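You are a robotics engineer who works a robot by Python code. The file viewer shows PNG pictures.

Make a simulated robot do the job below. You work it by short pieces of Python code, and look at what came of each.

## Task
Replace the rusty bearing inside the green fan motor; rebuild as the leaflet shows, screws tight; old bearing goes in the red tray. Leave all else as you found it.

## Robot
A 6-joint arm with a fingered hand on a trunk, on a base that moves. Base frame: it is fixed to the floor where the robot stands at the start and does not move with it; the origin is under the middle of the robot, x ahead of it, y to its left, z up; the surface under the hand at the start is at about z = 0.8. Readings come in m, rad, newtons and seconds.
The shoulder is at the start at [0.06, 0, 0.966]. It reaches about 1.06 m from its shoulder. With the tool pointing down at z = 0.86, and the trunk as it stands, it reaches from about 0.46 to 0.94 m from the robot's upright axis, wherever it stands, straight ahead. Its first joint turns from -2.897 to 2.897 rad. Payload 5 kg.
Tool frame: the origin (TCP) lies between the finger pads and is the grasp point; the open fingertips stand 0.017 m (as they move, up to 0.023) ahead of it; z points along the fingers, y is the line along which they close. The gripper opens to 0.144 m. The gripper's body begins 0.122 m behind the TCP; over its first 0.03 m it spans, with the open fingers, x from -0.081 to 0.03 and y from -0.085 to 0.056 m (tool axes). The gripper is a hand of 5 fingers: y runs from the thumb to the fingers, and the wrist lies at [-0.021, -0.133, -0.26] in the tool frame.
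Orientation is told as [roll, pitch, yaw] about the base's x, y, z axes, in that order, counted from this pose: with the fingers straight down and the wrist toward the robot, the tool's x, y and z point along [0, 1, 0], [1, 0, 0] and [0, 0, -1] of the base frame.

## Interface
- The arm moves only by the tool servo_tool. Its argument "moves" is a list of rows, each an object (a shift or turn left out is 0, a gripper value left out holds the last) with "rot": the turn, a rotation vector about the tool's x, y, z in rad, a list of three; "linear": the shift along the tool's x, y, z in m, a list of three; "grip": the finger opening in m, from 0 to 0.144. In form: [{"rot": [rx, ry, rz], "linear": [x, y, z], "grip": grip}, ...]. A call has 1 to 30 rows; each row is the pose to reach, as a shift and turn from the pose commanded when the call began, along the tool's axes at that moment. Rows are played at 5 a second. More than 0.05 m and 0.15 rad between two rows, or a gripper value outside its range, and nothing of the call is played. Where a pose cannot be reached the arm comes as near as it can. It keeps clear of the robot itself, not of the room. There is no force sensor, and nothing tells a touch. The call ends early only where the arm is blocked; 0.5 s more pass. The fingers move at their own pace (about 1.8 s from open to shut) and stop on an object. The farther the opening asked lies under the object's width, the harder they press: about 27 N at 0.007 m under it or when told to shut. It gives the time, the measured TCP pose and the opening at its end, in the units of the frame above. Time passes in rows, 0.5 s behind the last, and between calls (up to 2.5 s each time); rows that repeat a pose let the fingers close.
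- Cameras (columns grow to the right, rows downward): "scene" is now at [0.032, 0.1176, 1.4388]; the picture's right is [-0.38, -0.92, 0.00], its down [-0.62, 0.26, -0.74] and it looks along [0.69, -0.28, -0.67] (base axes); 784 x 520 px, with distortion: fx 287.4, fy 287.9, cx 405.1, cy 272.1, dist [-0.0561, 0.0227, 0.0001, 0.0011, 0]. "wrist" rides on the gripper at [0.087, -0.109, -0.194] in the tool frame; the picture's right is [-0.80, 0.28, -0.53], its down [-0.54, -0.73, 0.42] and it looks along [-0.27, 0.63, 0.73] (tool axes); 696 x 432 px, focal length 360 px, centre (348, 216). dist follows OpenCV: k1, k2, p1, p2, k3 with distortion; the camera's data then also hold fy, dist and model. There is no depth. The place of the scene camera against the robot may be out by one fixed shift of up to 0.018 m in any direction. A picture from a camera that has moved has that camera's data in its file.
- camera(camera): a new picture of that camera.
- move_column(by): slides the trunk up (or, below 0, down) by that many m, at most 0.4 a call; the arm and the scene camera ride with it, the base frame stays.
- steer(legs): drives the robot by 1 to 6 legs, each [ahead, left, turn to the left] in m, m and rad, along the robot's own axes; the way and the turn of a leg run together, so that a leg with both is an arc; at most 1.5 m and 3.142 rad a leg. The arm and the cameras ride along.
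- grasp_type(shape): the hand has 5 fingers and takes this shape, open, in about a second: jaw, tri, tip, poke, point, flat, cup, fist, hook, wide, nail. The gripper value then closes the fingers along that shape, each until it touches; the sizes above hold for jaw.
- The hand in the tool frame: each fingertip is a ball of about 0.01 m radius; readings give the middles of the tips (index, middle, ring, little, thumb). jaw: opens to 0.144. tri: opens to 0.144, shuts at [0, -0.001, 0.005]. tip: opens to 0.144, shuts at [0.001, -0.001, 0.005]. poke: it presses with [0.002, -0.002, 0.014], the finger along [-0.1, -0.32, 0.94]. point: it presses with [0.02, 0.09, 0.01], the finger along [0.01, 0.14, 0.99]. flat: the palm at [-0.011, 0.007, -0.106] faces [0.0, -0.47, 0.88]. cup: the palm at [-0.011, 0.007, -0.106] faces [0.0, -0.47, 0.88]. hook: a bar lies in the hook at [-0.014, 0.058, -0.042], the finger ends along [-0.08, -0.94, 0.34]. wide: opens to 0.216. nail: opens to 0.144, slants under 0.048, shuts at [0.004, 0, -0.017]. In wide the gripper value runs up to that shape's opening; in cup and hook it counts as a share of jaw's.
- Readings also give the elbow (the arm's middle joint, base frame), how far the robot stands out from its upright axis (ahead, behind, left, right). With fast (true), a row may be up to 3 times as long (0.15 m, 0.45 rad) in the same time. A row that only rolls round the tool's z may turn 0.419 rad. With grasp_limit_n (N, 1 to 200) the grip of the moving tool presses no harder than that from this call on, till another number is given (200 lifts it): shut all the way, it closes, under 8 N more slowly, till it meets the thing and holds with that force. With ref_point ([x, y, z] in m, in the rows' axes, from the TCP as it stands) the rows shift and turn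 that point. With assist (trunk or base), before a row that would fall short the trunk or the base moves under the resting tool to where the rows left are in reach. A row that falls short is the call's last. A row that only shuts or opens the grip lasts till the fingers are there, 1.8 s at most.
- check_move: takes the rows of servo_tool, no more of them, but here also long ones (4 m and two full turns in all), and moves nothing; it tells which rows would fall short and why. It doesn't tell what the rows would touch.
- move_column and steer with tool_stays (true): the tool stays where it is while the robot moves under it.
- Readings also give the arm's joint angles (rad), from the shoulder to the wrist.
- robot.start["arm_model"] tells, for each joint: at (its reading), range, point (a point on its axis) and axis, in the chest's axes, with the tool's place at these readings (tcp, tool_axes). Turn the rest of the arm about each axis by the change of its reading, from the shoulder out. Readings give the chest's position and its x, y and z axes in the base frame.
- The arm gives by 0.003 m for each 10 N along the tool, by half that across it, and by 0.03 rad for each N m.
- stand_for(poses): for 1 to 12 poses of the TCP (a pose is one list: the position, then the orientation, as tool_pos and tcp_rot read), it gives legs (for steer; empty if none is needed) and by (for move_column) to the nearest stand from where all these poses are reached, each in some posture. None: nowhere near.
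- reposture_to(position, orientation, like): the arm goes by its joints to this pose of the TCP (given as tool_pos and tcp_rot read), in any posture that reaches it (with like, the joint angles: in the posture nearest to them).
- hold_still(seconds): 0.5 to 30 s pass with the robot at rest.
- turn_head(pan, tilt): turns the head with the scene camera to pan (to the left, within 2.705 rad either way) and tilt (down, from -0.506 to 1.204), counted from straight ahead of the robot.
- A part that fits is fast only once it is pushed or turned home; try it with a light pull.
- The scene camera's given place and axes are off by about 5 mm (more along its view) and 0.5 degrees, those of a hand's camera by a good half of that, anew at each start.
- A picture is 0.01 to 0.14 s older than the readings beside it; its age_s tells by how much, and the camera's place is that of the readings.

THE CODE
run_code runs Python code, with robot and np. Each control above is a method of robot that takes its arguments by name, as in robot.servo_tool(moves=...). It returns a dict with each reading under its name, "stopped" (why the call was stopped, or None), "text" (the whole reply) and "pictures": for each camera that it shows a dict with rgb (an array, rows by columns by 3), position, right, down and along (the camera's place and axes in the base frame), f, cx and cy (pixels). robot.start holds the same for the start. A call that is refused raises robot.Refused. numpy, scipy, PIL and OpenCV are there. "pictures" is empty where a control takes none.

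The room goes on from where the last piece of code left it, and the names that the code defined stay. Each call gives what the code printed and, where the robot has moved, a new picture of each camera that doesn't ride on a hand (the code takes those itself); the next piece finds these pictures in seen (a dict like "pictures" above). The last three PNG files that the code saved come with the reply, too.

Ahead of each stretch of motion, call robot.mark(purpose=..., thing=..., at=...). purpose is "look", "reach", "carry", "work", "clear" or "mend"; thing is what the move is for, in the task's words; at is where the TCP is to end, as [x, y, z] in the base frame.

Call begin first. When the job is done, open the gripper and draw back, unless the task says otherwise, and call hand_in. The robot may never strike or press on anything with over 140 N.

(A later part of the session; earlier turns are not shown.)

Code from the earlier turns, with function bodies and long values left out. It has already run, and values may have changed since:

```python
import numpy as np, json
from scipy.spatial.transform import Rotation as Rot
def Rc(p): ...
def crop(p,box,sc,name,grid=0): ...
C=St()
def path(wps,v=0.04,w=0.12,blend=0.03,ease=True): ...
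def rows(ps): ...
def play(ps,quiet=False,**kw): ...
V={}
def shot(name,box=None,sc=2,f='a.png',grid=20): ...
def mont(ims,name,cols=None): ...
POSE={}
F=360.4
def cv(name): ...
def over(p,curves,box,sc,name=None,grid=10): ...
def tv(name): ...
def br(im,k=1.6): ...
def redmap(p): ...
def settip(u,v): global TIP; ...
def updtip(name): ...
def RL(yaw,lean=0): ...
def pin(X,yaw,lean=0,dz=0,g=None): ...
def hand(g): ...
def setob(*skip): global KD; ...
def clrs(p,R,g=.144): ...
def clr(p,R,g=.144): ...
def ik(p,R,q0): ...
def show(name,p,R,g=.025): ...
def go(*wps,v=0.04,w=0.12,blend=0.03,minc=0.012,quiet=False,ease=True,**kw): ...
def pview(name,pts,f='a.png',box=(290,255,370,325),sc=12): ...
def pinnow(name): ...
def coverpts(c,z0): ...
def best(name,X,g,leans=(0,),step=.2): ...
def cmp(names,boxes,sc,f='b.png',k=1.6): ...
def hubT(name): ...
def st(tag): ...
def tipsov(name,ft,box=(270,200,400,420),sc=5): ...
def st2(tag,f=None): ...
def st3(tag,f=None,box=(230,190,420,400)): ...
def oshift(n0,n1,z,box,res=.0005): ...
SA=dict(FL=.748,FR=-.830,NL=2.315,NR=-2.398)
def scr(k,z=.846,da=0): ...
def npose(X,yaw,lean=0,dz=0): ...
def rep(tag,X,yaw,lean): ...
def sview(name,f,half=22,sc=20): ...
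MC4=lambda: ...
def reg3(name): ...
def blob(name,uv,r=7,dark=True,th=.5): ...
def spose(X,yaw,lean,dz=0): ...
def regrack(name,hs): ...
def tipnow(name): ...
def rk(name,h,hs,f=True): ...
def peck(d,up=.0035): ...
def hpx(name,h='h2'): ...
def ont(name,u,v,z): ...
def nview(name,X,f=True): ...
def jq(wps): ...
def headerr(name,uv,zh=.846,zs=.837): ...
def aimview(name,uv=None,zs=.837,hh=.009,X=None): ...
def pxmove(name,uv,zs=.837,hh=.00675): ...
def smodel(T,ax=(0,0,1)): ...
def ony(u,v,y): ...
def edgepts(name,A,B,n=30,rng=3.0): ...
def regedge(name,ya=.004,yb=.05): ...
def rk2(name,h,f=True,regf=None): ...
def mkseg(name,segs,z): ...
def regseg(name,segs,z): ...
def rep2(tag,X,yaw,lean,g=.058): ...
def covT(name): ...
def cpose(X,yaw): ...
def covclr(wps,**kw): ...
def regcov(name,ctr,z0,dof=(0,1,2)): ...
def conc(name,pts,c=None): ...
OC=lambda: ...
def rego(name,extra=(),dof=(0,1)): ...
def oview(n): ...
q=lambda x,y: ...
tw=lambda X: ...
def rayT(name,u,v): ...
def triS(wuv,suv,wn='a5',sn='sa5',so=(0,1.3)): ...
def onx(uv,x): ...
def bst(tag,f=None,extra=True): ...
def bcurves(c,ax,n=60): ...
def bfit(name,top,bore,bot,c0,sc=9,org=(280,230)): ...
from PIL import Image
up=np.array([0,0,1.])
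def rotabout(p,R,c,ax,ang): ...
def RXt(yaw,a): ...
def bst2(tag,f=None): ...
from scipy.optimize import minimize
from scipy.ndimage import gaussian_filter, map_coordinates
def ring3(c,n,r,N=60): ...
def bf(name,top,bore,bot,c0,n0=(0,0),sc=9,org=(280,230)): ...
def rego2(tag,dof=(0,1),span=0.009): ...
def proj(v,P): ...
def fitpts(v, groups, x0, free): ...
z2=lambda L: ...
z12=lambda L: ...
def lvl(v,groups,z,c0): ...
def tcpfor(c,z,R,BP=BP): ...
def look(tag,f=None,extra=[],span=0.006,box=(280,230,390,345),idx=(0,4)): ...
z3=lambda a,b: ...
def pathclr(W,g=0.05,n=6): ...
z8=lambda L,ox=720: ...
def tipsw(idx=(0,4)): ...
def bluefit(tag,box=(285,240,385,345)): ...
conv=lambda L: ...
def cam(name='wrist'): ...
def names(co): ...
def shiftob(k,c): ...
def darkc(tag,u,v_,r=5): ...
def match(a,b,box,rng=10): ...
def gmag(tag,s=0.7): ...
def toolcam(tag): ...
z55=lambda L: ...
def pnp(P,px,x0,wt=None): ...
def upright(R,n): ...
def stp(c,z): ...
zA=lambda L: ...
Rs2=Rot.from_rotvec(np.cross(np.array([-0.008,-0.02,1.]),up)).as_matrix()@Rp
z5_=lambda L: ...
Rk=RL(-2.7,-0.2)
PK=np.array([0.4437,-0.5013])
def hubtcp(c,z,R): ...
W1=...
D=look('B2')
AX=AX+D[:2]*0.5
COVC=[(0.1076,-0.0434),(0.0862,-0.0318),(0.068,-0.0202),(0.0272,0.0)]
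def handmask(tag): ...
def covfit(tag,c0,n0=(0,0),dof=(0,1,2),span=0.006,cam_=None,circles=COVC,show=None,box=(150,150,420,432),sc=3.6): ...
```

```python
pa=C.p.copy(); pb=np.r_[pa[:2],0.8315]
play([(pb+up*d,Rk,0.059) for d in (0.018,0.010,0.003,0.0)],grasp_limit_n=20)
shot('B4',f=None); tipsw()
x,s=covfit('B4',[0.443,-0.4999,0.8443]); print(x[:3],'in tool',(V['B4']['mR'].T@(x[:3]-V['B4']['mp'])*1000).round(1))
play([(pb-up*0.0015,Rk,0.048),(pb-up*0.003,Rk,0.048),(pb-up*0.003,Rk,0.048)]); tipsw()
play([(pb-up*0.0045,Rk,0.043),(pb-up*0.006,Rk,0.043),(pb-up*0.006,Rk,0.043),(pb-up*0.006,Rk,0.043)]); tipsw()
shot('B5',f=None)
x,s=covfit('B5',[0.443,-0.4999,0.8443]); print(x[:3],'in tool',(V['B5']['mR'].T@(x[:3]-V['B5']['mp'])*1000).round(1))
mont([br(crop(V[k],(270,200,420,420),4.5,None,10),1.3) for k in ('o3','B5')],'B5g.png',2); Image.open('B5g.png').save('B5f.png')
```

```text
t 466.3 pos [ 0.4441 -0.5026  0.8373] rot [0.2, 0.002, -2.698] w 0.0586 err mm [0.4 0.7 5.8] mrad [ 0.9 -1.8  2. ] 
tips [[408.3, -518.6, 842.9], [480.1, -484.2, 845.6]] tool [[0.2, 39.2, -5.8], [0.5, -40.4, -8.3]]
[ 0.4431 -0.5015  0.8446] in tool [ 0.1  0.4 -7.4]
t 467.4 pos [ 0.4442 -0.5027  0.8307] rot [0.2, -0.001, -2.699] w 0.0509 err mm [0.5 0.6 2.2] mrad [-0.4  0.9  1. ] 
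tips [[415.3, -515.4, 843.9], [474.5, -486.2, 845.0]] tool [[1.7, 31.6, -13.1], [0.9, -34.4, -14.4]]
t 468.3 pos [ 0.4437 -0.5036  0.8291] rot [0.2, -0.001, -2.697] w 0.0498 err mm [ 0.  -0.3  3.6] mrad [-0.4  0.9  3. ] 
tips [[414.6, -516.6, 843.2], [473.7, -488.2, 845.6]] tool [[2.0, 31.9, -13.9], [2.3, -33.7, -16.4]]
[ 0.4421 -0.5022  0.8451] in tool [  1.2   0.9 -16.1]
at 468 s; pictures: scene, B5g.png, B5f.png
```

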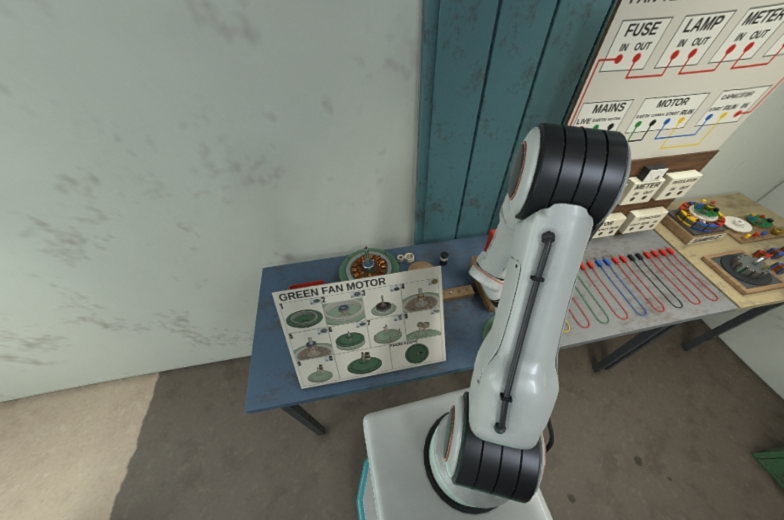

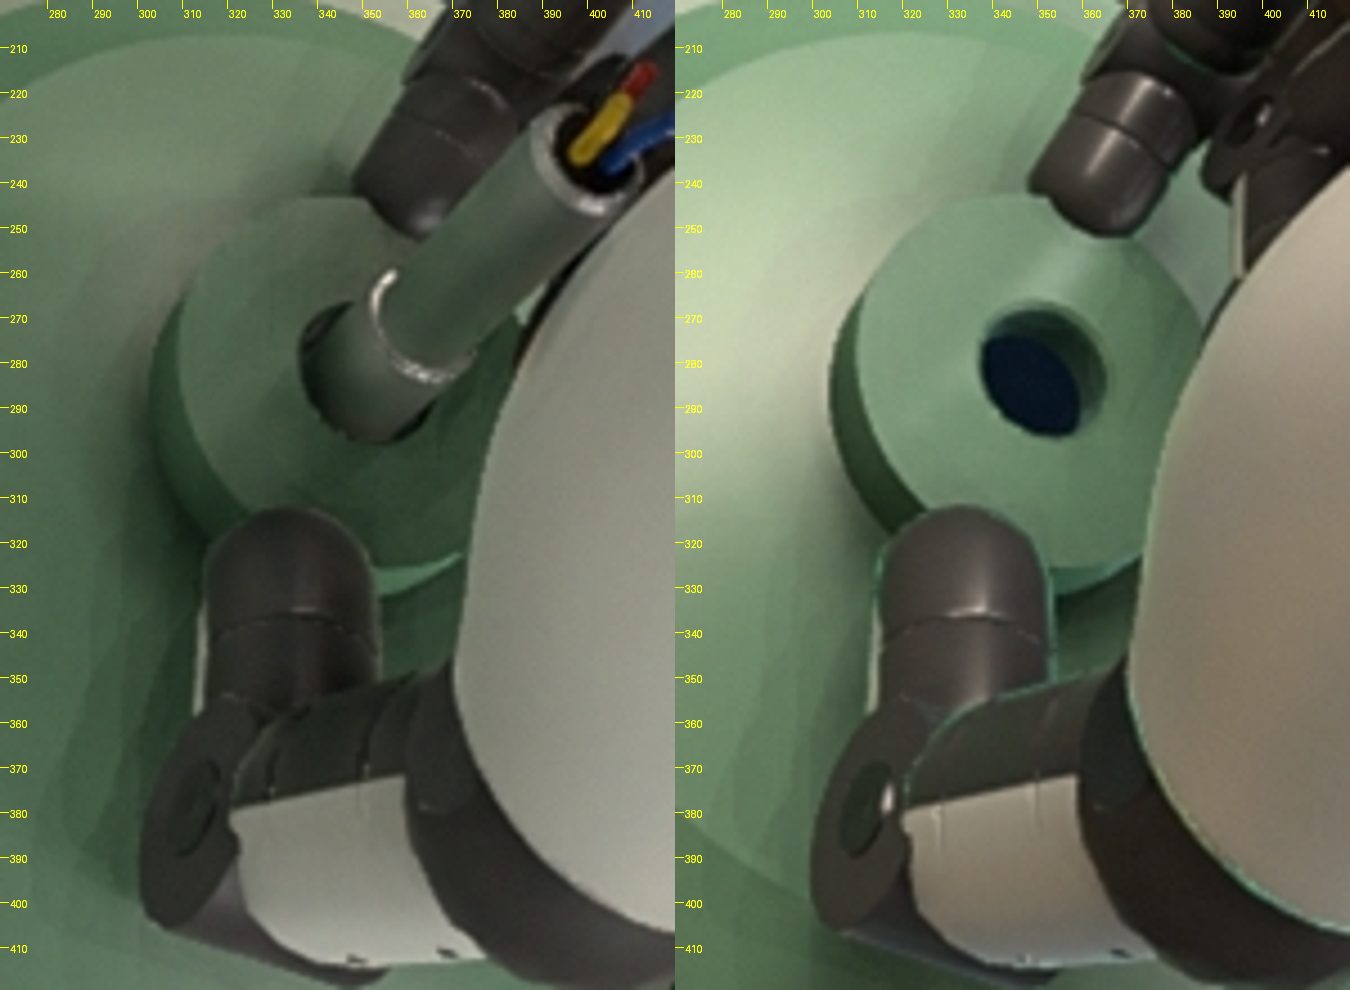

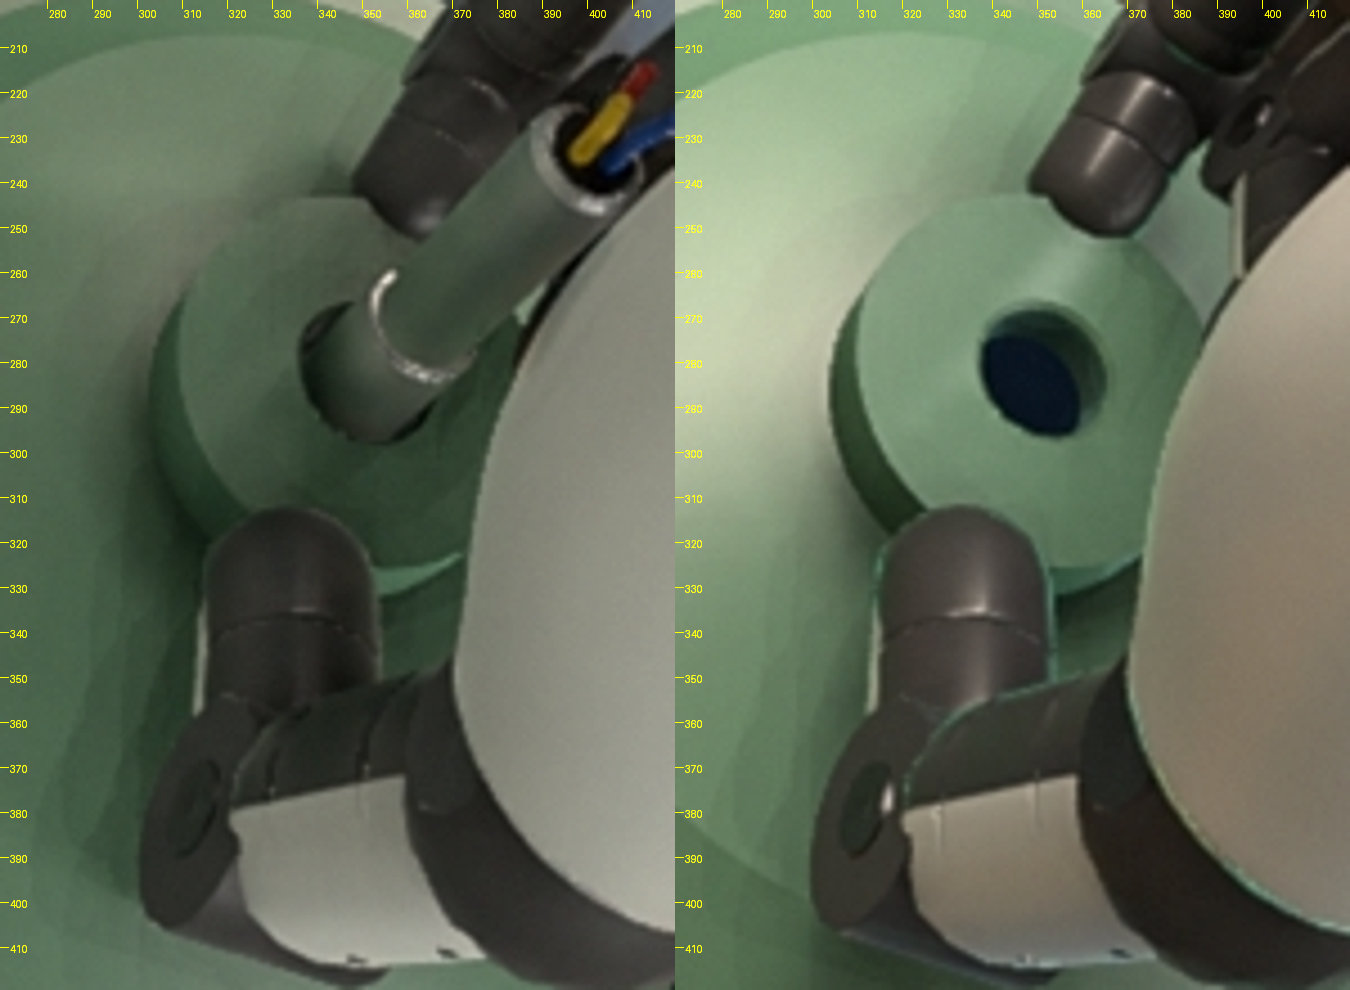

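```python
import inspect
robot.mark(purpose='carry',thing='top cover',at=[0.8100,-0.1027,0.865])
p_=C.p.copy()
play([(p_+up*0.003,C.R,0.043),(p_+up*0.006,C.R,0.043),(p_+up*0.009,C.R,0.043),(p_+up*0.009,C.R,0.043)])
tipsw()
shot('C0',f='a.png')
```

```text
t 469.2 pos [ 0.4431 -0.5019  0.8344] rot [0.198, -0.003, -2.7] w 0.0504 err mm [-0.6  1.4 -0.1] mrad [ 0.5  3.6 -0. ] 
tips [[414.0, -514.8, 848.5], [473.2, -486.6, 850.8]] tool [[2.0, 31.9, -13.9], [2.3, -33.7, -16.4]]
at 469 s; pictures: scene, a.png
```

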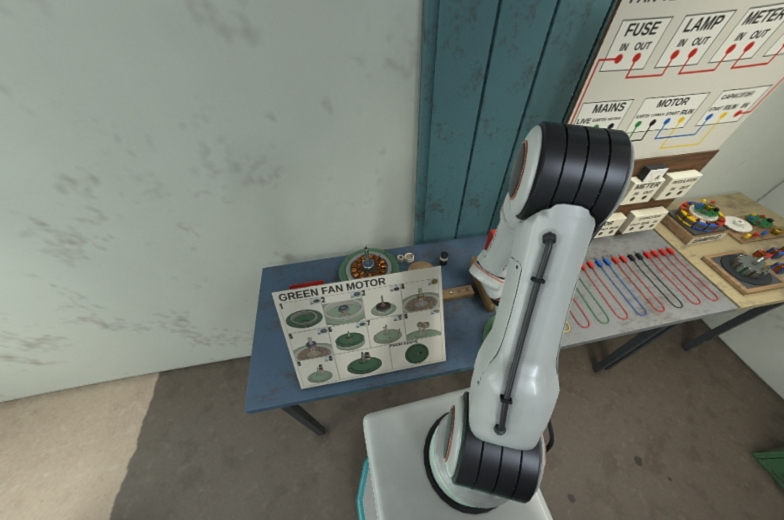

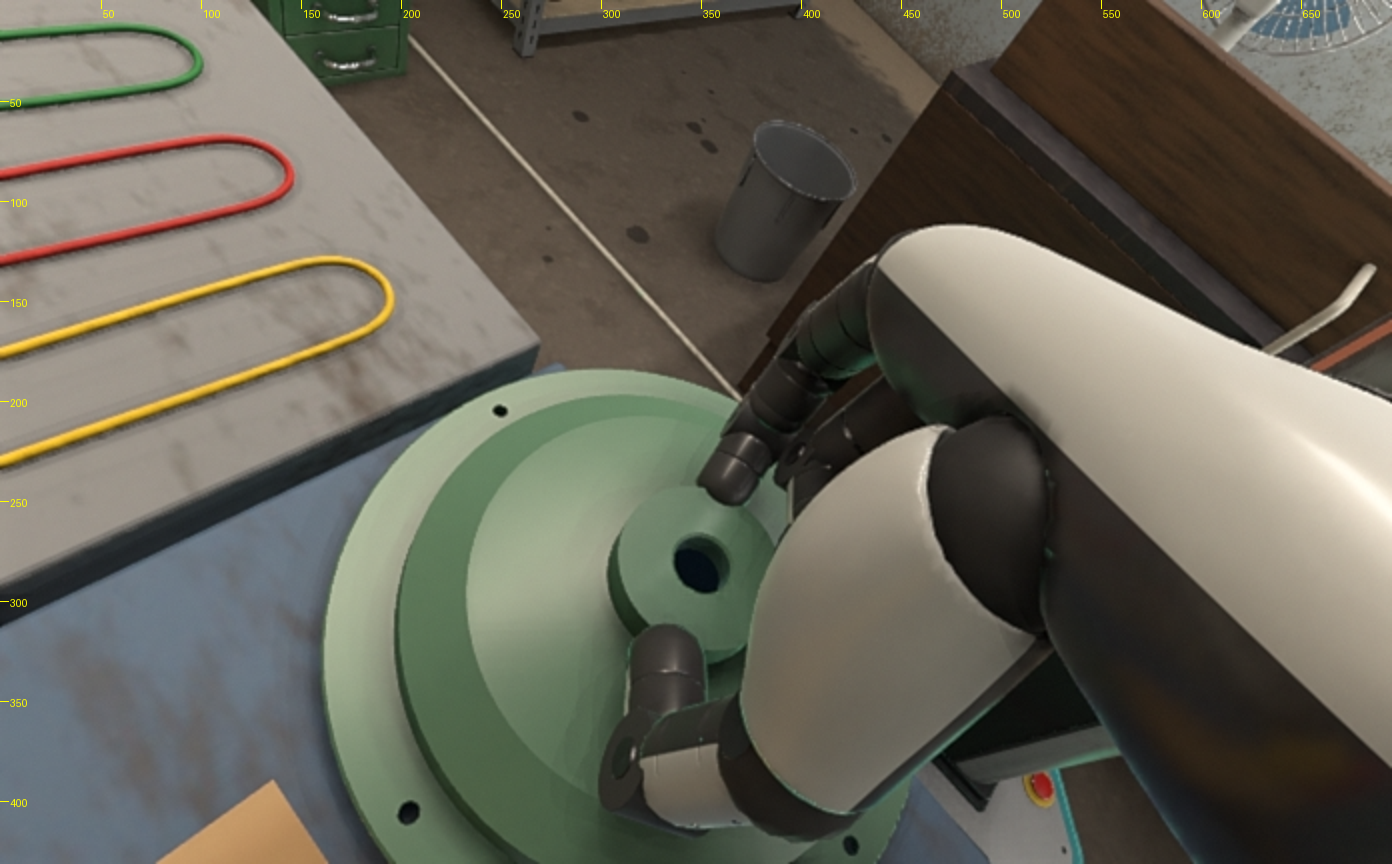

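```python
print([k for k in V if k[0] in 'oB'])
for n in ['B5','C0','o3','o4','o5']:
    if n in V:
        print(n,V[n]['w'],V[n]['cp'].round(4),V[n]['mp'])
        try: c,R_,X=covT(n)
        except Exception as e: print(e)
ims=[crop(V[n],(280,200,420,360),4,None,20) for n in ['B5','C0','o3','o4']]
W_=Image.new('RGB',(1120,1280))
for i,im in enumerate(ims): W_.paste(im,((i%2)*560,(i//2)*640))
br(W_,1.3).save('b.png')
```

```text
['o0', 'o1', 'o2', 'o3', 'o4', 'o5', 'o6', 'o7', 'o8', 'o9', 'o10', 'o11', 'B0', 'B1', 'B2', 'B3', 'B4', 'B5']
B5 0.0498 [ 0.4437 -0.5033  0.8255] [ 0.4437 -0.5036  0.8291]
B5 hub in tool [  1.4   0.2 -14.6] axis world [ 0.013 -0.01   1.   ] hub world [ 0.4429 -0.5023  0.8437] score 215
C0 0.0504 [ 0.4437 -0.5033  0.8345] [ 0.4431 -0.5019  0.8344]
C0 hub in tool [  1.9   0.4 -13.9] axis world [ 0.023 -0.03   0.999] hub world [ 0.4424 -0.5013  0.8484] score 214
o3 0.0504 [ 0.8134 -0.0929  0.8622] [ 0.8125 -0.0937  0.8662]
o3 hub in tool [  1.8  -0.6 -16.2] axis world [ 0.018 -0.006  1.   ] hub world [ 0.8113 -0.0928  0.8824] score 195
o4 0.0395 [ 0.8134 -0.0929  0.8712] [ 0.8134 -0.0931  0.8691]
o4 hub in tool [  1.9  -0.9 -17. ] axis world [0.036 0.041 0.999] hub world [ 0.8123 -0.0917  0.8861] score 187
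o5 0.0396 [ 0.8134 -0.0929  0.8712] [ 0.8135 -0.0929  0.8693]
o5 hub in tool [  1.3  -0.1 -16.1] axis world [0.02  0.042 0.999] hub world [ 0.8117 -0.0922  0.8853] score 190
at 469 s; pictures: b.png
```

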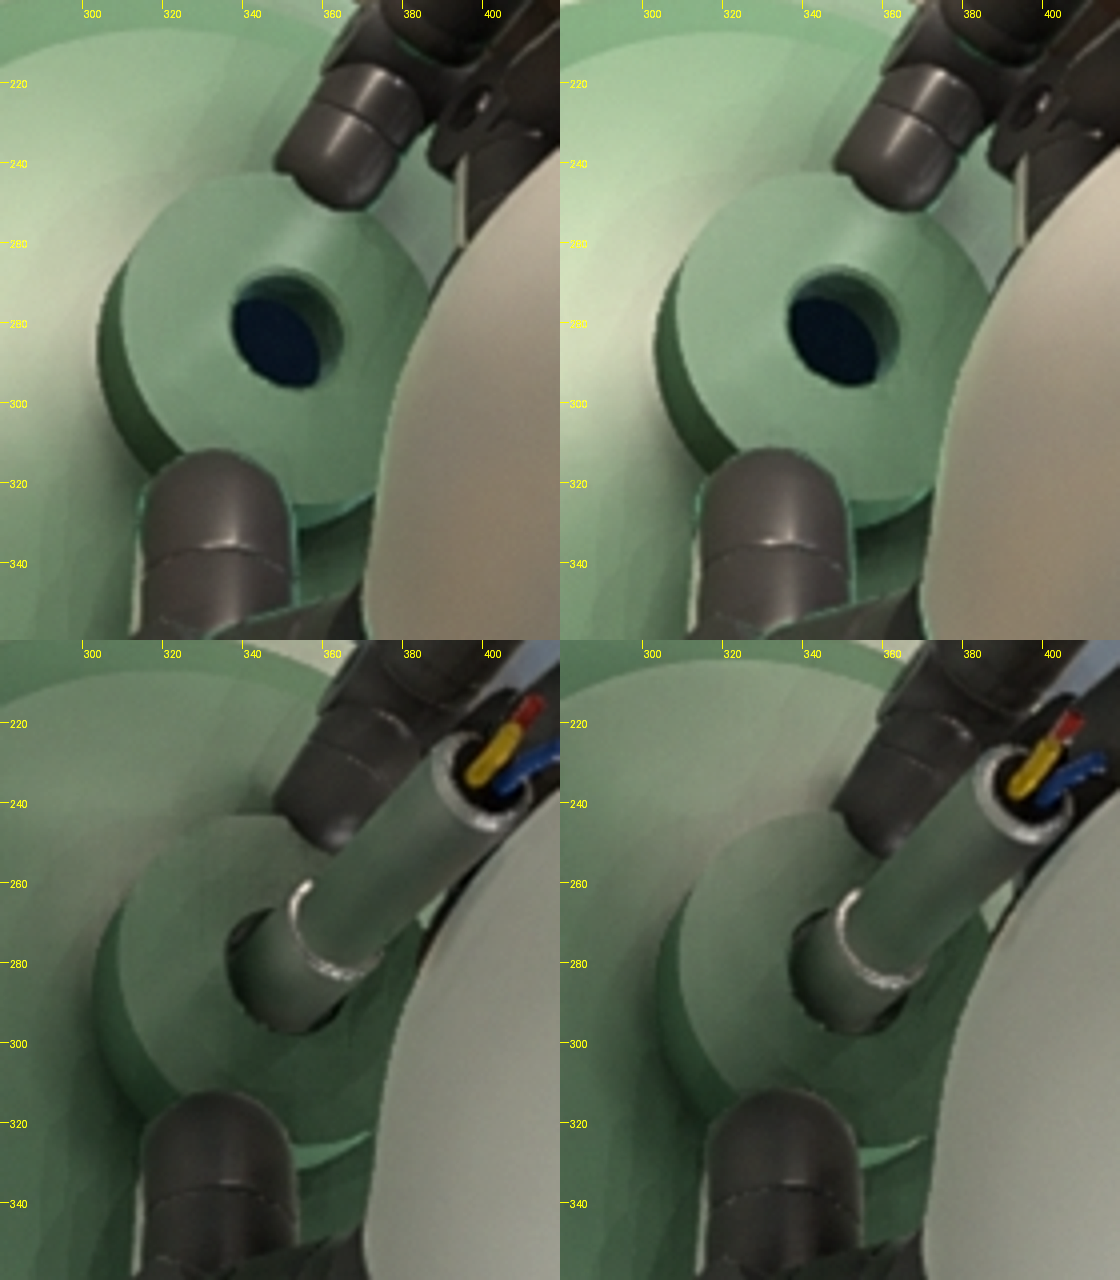

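```python
p_=C.p.copy()
play([(p_,C.R,0.031)]*3+[(p_+up*0.003,C.R,0.031),(p_+up*0.007,C.R,0.031),(p_+up*0.012,C.R,0.031)])
tipsw()
shot('C1',f='a.png'); c,R_,X=covT('C1')
```

```text
t 470.9 pos [ 0.443  -0.5034  0.8469] rot [0.2, -0.001, -2.699] w 0.0504 err mm [-0.7 -0.1  0.4] mrad [-0.4  0.9  1. ] 
tips [[413.8, -516.3, 861.0], [473.0, -488.1, 863.4]] tool [[2.0, 31.9, -13.9], [2.3, -33.7, -16.4]]
C1 hub in tool [  2.7   0.2 -15.2] axis world [ 0.024 -0.05   0.998] hub world [ 0.4427 -0.5031  0.8624] score 212
at 471 s; pictures: scene, a.png
```

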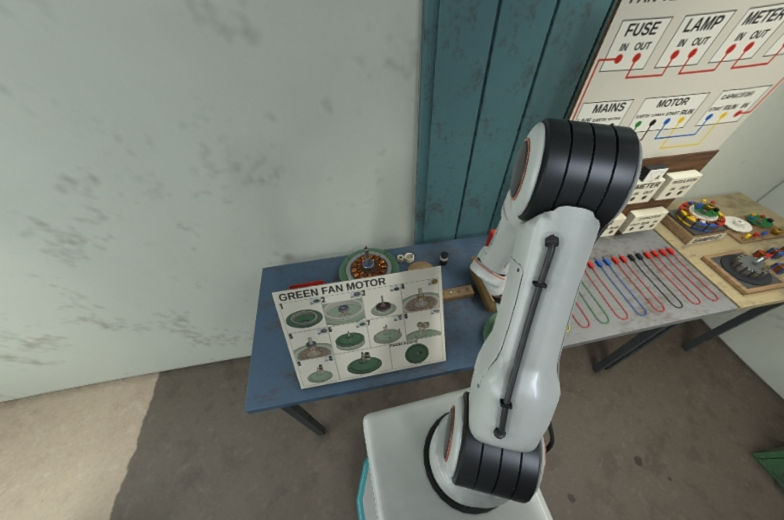

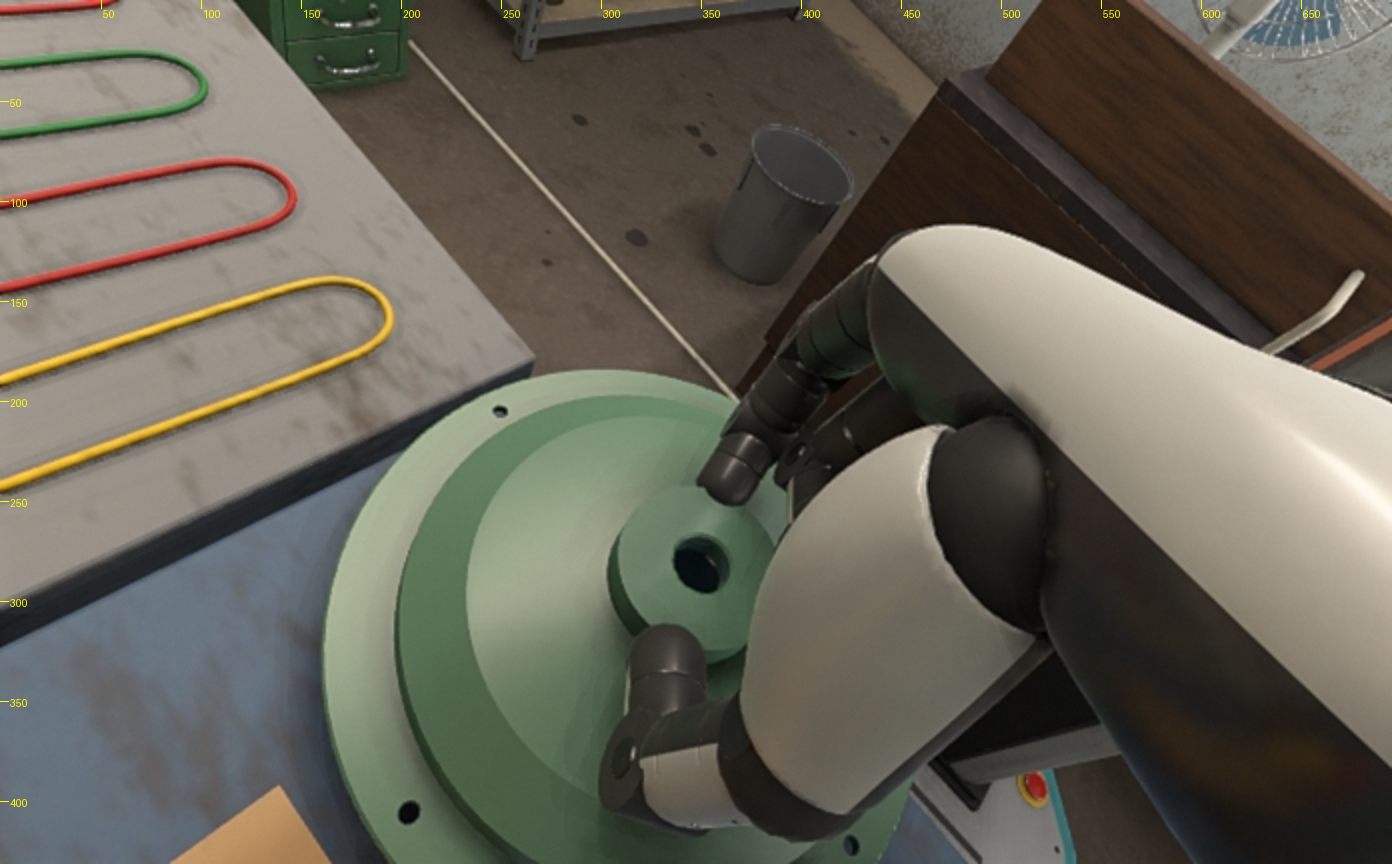

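```python
from scipy.optimize import least_squares, minimize
print(SA)
for n in ['B5','C0','C1']:
    print(n,[np.round(darkc(n,u,v_,r),2) for u,v_,r in ((249.5,205,6),(204,406,8),(425,422,7))])
v=tv('C1')
br(over(v,X,(150,170,460,432),4,None,20),1.2).save('b.png')
```

```text
{'FL': 0.761, 'FR': -0.817, 'NL': 2.328, 'NR': -2.3850000000000002}
B5 [array([248.58, 203.83]), array([204.6 , 406.56]), array([424.01, 421.14])]
C0 [array([249.69, 205.06]), array([204.01, 405.73]), array([425.09, 422.2 ])]
C1 [array([249.86, 204.93]), array([204.07, 405.93]), array([425.68, 421.99])]
at 471 s; pictures: b.png
```

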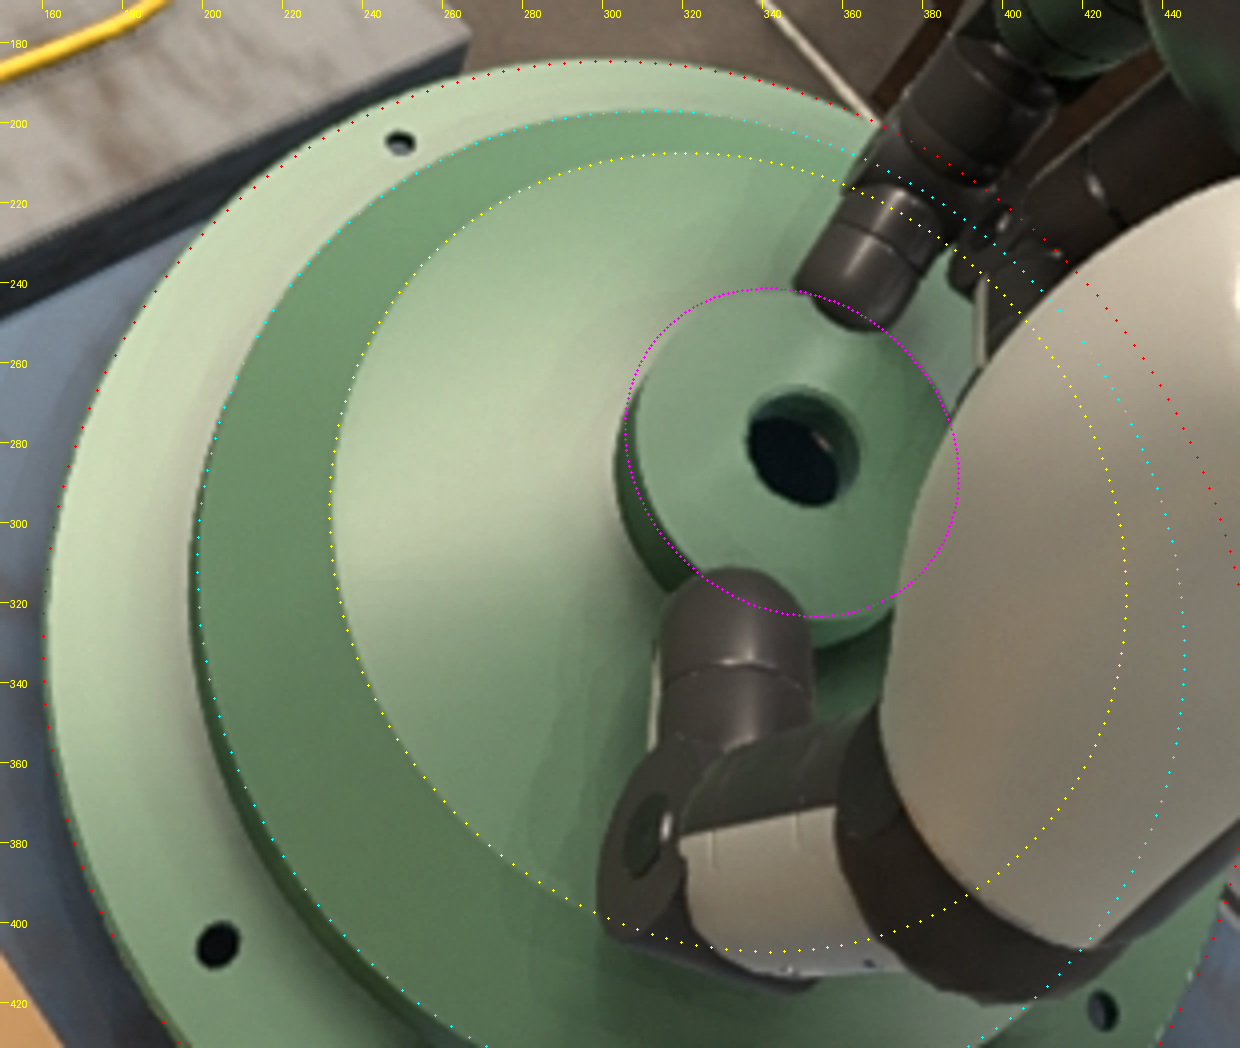

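```python
def edgepts(tag,uv,sign=0,half=3.5):
    im=gaussian_filter(V[tag]['rgb'].astype(float),(0.6,0.6,0))
    tt=np.gradient(uv,axis=0);n=np.stack([tt[:,1],-tt[:,0]],1);n/=np.linalg.norm(n,axis=1,keepdims=True)
    s=np.arange(-half,half+.01,.25); out=[];st=[]
    for q,nn in zip(uv,n):
        P=q+s[:,None]*nn
        pr=np.stack([map_coordinates(im[...,k],[P[:,1],P[:,0]],order=3,mode='nearest',prefilter=False) for k in range(3)],1)
        g=np.linalg.norm(np.gradient(pr,axis=0),axis=1); i=int(np.argmax(g[1:-1]))+1
        d=(g[i-1]-g[i+1])/(2*(g[i-1]-2*g[i]+g[i+1])+1e-9); out.append(q+(s[i]+np.clip(d,-1,1)*.25)*nn); st.append(g[i]*4)
    return np.array(out),np.array(st),n
def covpose(x): return x[:3],Rot.from_rotvec(x[3:6]).as_matrix()   # local z points DOWN (tool-like)
def covring(x,r,dz,N=180):
    c,R_=covpose(x);t=np.linspace(0,2*np.pi,N,endpoint=False)
    return c+np.c_[r*np.cos(t),r*np.sin(t),np.full_like(t,dz)]@R_.T
def covholes(x,rh=0.0975,dz=0.0434):
    c,R_=covpose(x);t=np.arange(4)*np.pi/2
    return c+np.c_[rh*np.cos(t),rh*np.sin(t),np.full(4,dz)]@R_.T
v=tv('C1')
x0=np.r_[0.0016,0.0,-0.0155,0,-0.2,0.0]
print(proj(v,covholes(x0)).round(1), proj(v,x0[:3]))
for n in ['B5','C1']:
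  for (u,v_) in [(249.86,204.93),(204.07,405.93),(425.68,421.99)]:
    c,R_=covpose(x0); d=Rc(v)@np.array([(u-347.5)/F,(v_-215.5)/F,1]); o=v['position']; nn=R_[:,2]
    P=o+d*((c+nn*0.0434-o)@nn)/(d@nn); L=R_.T@(P-c); print(np.hypot(*L[:2]).round(4),np.arctan2(L[1],L[0]).round(3))
  break
```

```text
[[200.2 244.3]
 [363.  207.1]
 [444.5 359. ]
 [270.7 461.8]] [[350.3637 281.0463]]
0.0959 0.509
0.0969 -1.079
0.1004 -2.664
at 471 s; pictures: none, as the robot has not moved
```

```python
def covedges(tag,x):
    v=tv(tag);E=[]
    for name,r,dz in (('fl',0.1076,0.0434),('hub',0.0272,0.0),('bore',0.0093,0.0),('c2',0.068,0.0202)):
        uv=proj(v,covring(x,r,dz,240 if r>.05 else 80)); e,s,n=edgepts(tag,uv,half=3.0 if name!='bore' else 2.5)
        u,w_=uv.T
        if name=='fl': m=((u<355)&(w_<425))|((u>425)&(w_>398)&(w_<428))
        elif name=='hub': m=((u<322)&(w_>262)&(w_<303))|((u>356)&(u<371)&(w_>310))|((u>374)&(u<385)&(w_<272)&(w_>252))
        elif name=='bore': m=np.ones(len(u),bool)
        else: m=((u<295)&(w_<385))
        m&=s>2.5
        E.append((name,e[m]))
    return E
def covres(x,tag,E,H,G):
    v=tv(tag);c,R_=covpose(x);nn=R_[:,2];o=v['position'];res=[]
    for name,e in E:
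        r,dz=G[name]
        d=np.c_[(e[:,0]-347.5)/F,(e[:,1]-215.5)/F,np.ones(len(e))]@Rc(v).T
        t=((c+nn*dz-o)@nn)/(d@nn);P=o+d*t[:,None];L=(P-c)@R_
        res.append((np.hypot(L[:,0],L[:,1])-r)/t*F*(0.5 if name in('fl','c2') else 0.8))
    P=proj(v,covholes(x,*G['h']))
    for h in H: res.append((P[np.argmin(np.linalg.norm(P-h,axis=1))]-h)*3)
    return np.concatenate(res)
def holepx(tag,g):
    return np.array([darkc(tag,u,v_,r) for u,v_,r in g])
x0=np.r_[0.0016,0.0,-0.0155,(Rot.from_rotvec([0,-.2,0])*Rot.from_rotvec([0,0,0.5])).as_rotvec()]
GH=((249.5,205,6),(204,406,8),(425,422,7))
tags=['B5','C0','C1'];HH={n:holepx(n,GH) for n in tags}
HH['C1'][0]=HH['C0'][0]+[0,0.1];HH['C1'][2]=HH['C0'][2]+[0,0]
G0=dict(fl=(0.1076,0.0434),hub=(0.0272,0),bore=(0.0093,0),c2=(0.068,0.0202),h=(0.0975,0.0434))
xs={n:least_squares(lambda x:covres(x,n,[],HH[n],G0).tolist()+list((x[:3]-x0[:3])*3000),x0).x for n in tags}
def mkG(g): return dict(fl=(g[0],g[1]),hub=(g[2],0),bore=(g[3],0),c2=(g[4],g[5]),h=(0.0975,g[1]))
g=np.array([.1076,.0434,.0272,.0093,.068,.0202])
for it in range(3):
    EE={n:covedges(n,xs[n]) for n in tags}
    def f(y):
        G=mkG(y[18:]);r=[covres(y[6*i:6*i+6],n,EE[n],HH[n],G) for i,n in enumerate(tags)]
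        r.append((y[18:]-[.1076,.0434,.0272,.0093,.068,.0202])*1000)
        return np.concatenate(r)
    o=least_squares(f,np.r_[np.concatenate([xs[n] for n in tags]),g],loss='soft_l1',f_scale=0.3,x_scale=[1e-3]*3+[.01]*3+[1e-3]*3+[.01]*3+[1e-3]*3+[.01]*3+[1e-3]*6)
    g=o.x[18:];xs={n:o.x[6*i:6*i+6] for i,n in enumerate(tags)}
    print(g.round(4),np.sqrt(np.mean(o.fun**2)).round(3))
for n in tags:
    c,R_=covpose(xs[n]);vv=cv(n)
    print(n,(c*1000).round(1),'axis w',(vv['tR']@-R_[:,2]).round(4),'hub w',(vv['tp']+vv['tR']@c).round(4),'hole ang',np.arctan2(*(vv['tR']@R_[:,0])[[1,0]]).round(4))
G1=mkG(g);v=tv('C1')
br(over(v,[covring(xs['C1'],*G1[k],90) for k in('fl','hub','bore','c2')]+[covholes(xs['C1'],*G1['h'])],(150,170,460,432),4,None,20),1.2).save('b.png')
```

```text
[0.1067 0.0416 0.0274 0.0094 0.0683 0.0199] 0.436
[0.1067 0.0415 0.0274 0.0094 0.0683 0.0199] 0.423
[0.1067 0.0415 0.0274 0.0094 0.0683 0.0199] 0.423
B5 [  0.7  -0.2 -15.5] axis w [ 0.0028 -0.0023  1.    ] hub w [ 0.4422 -0.5021  0.8451] hole ang -1.6228
C0 [  1.2  -0.  -15.2] axis w [ 0.0108 -0.0242  0.9996] hub w [ 0.4416 -0.5019  0.8497] hole ang -1.6351
C1 [  1.2  -0.  -15.1] axis w [ 0.0094 -0.0244  0.9997] hub w [ 0.4424 -0.5025  0.8617] hole ang -1.6337
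at 471 s; pictures: b.png
```

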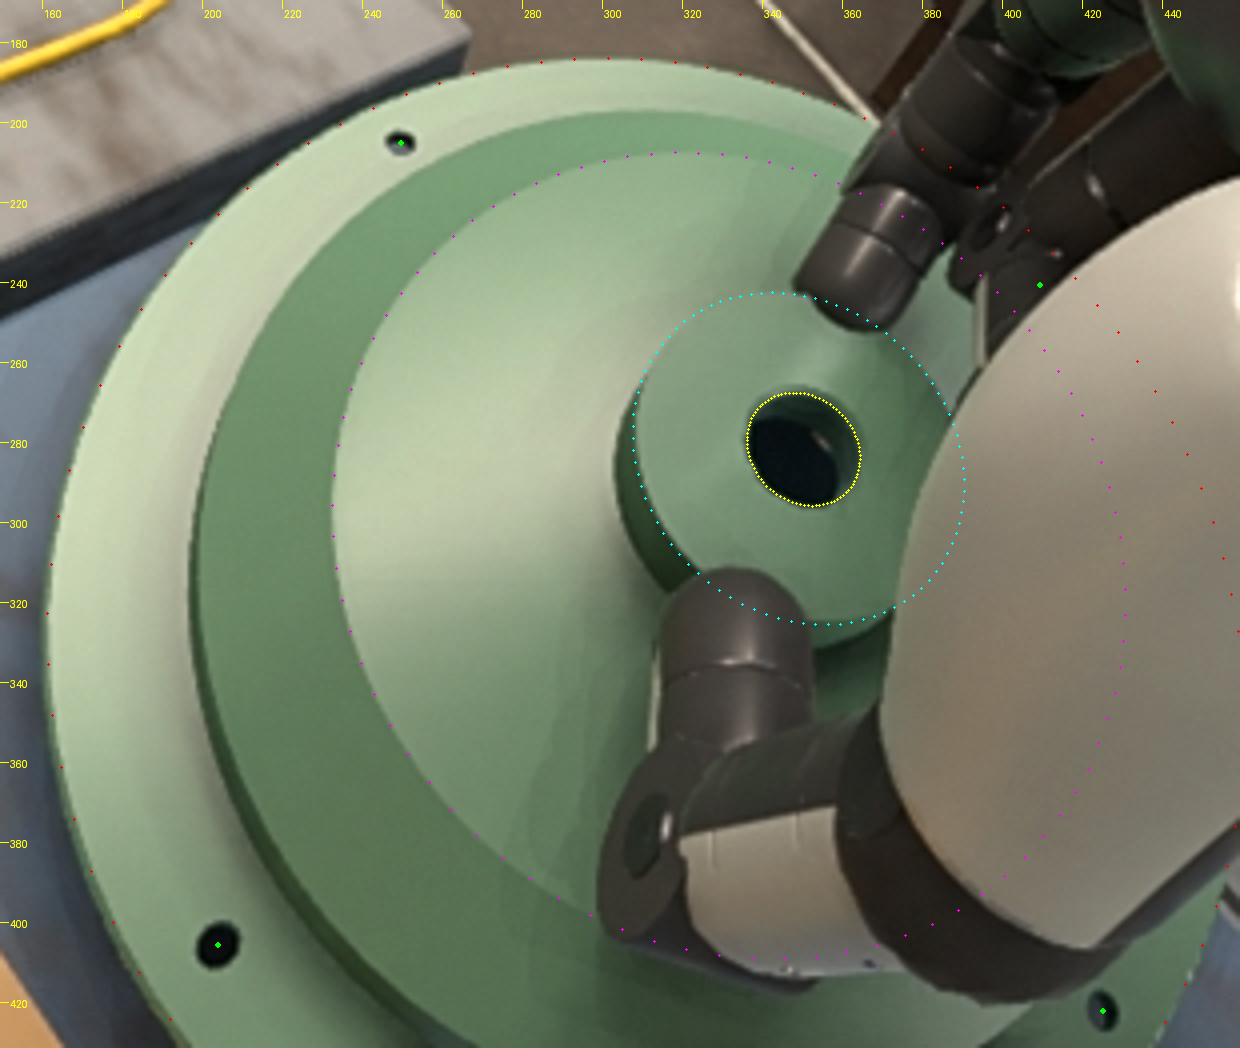

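```python
XC=xs['C1'].copy(); GC=G1
HUB,HUBR=covpose(XC)
def cpose2(X,ang):
    """tool pose that holds the cover level, hub top at X, hole 0 at world angle ang"""
    Rw=np.array([[np.cos(ang),np.sin(ang),0],[np.sin(ang),-np.cos(ang),0],[0,0,-1]]).T
    Rt=Rw@HUBR.T
    return np.array(X,float)-Rt@HUB,Rt
p_,R_=cpose2([0.4424,-0.5025,0.8617],-1.634); print(p_,Rot.from_matrix(R_@C.R.T).as_rotvec())
AH=-0.838
wps=[(*cpose2([0.445,-0.502,0.93],-1.634),0.031),(*cpose2([.46,-.49,1.10],-1.55),0.031),(*cpose2([.64,-.41,1.115],-1.25),0.031),(*cpose2([.75,-.30,1.11],-1.0),0.031),(*cpose2([.803,-.135,1.085],AH),0.031),(*cpose2([AX[0],AX[1],1.03],AH),0.031)]
setob('coverP')
covclr(wps); pathclr(wps,0.05)
ps=path(wps,.03,.08,.05,True); print(len(ps))
print(robot.check_move(moves=rows(ps[:30]))['text'])
print(AX)
```

```text
[ 0.4433 -0.5046  0.8467] [-0.0251 -0.0075  0.0012]
{'leaf': 0.034, 'red': 0.036, 'yel': 0.039, 'block': 0.01, 'wall': 0.057, 'shaft': 0.038, 'cap': 0.203, 'rack': 0.092, 'stator': 0.073, 'rotor': 0.137}
shaft (0.057, [0.812, -0.104, 1.015])
29
every row is in reach
fingertips at the last pose, as now bent (base frame): [[0.801, -0.134, 1.03], [0.785, -0.091, 1.094], [0.762, -0.08, 1.099], [0.746, -0.072, 1.102], [0.822, -0.071, 1.032]]
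[ 0.81   -0.1027]
at 471 s; pictures: scene
```

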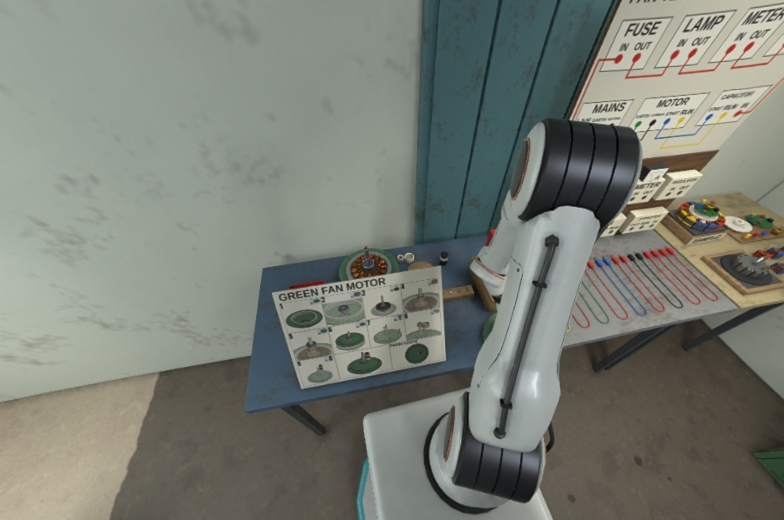

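```python
wps[0]=(*cpose2([0.4415,-0.5025,0.93],-1.634),0.031)
wps[1]=(*cpose2([.452,-.492,1.10],-1.55),0.031)
covclr(wps)
go(*wps,v=0.03,w=0.08,blend=0.05)
shot('C2',f='a.png'); tipsw()
```

```text
{'leaf': 0.034, 'red': 0.036, 'yel': 0.046, 'block': 0.012, 'wall': 0.057, 'shaft': 0.038, 'cap': 0.203, 'rack': 0.093, 'stator': 0.073, 'rotor': 0.137}
t 478.1 pos [ 0.8126 -0.1044  1.0145] rot [0.227, -0.002, -1.904] w 0.0505 err mm [ 0.5 -0.9 -0.5] mrad [ 1.5 -1.7 -1.1] 
tips [[800.9, -135.6, 1027.4], [822.0, -72.1, 1030.4]] tool [[2.1, 33.3, -12.7], [1.9, -33.6, -15.9]]
at 478 s; pictures: scene, a.png
```

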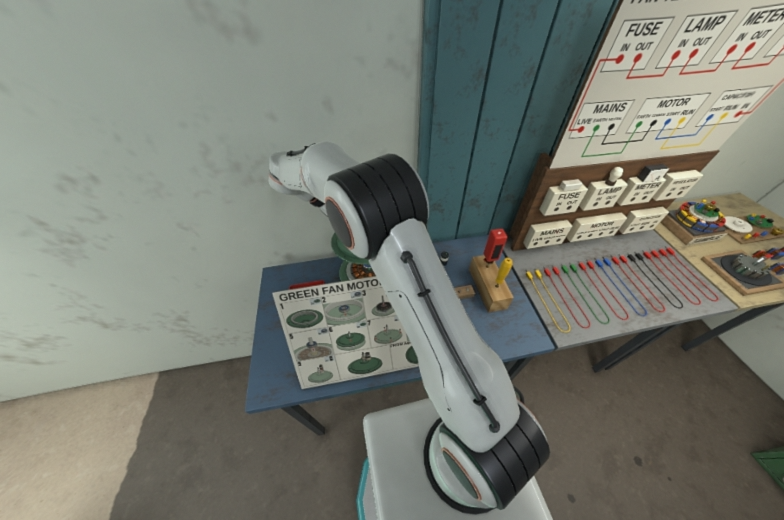

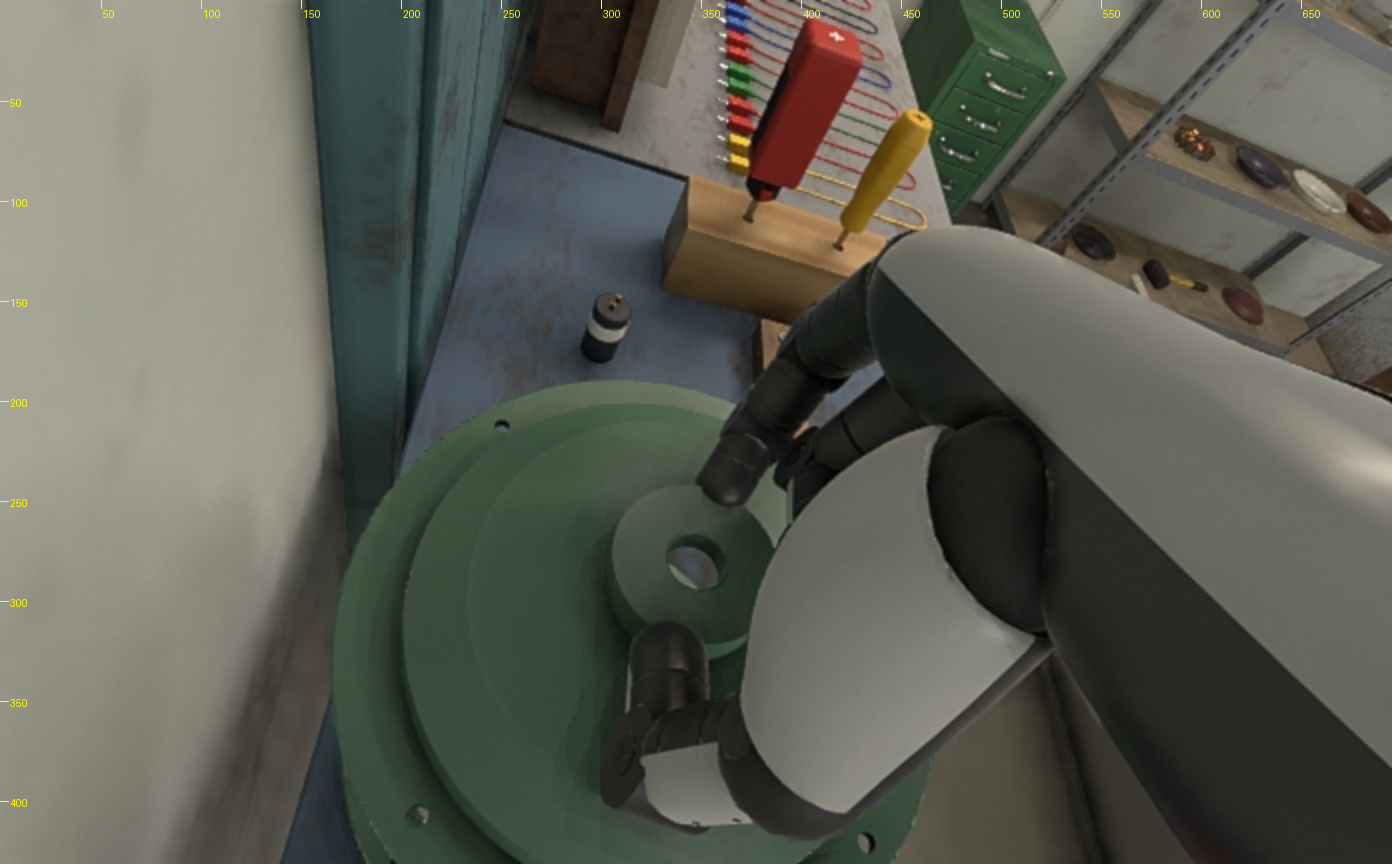

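```python
def covsolve(tag,x0,H=None,show=None,its=4,box=(150,170,480,432)):
    x=x0.copy();H=np.zeros((0,2)) if H is None else np.array(H,float)
    if len(H): x=least_squares(lambda y:np.r_[covres(y,tag,[],H,GC),(y[:3]-x0[:3])*1500],x).x
    for it in range(its):
        E=covedges(tag,x)
        o=least_squares(lambda y:np.r_[covres(y,tag,E,H,GC),(y[3:]-x[3:])*1.0],x,loss='soft_l1',f_scale=0.3,x_scale=[1e-3]*3+[.01]*3);x=o.x
    c,R_=covpose(x);vv=cv(tag)
    print(tag,(c*1000).round(1),'axis w',(vv['tR']@-R_[:,2]).round(4),'hub w',(vv['tp']+vv['tR']@c).round(4),'hole ang',np.arctan2(*(vv['tR']@R_[:,0])[[1,0]]).round(4),'rms %.2f'%np.sqrt(np.mean(o.fun**2)),[(k,len(e)) for k,e in E])
    if show: br(over(tv(tag),[covring(x,*GC[k],90) for k in('fl','hub','bore','c2')]+[covholes(x,*GC['h'])],box,4,None,20),1.6).save(show)
    return x
ims=[br(crop(V['C2'],(int(u)-12,int(v_)-12,int(u)+12,int(v_)+12),16,None,5),2) for u,v_ in ((250,213),(208,408),(432,421))]
W_=Image.new('RGB',(1152,384))
for i,im in enumerate(ims): W_.paste(im,(i*384,0))
W_.save('c.png')
x2=covsolve('C2',XC,[(250.5,213),(208,407.5),(432.5,421)],show='b.png')
```

```text
C2 [  2.4   1.1 -13.6] axis w [ 0.066  -0.0439  0.9969] hub w [ 0.8116 -0.1051  1.0285] hole ang -0.8352 rms 0.58 [('fl', 105), ('hub', 24), ('bore', 80), ('c2', 67)]
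at 478 s; pictures: c.png, b.png
```

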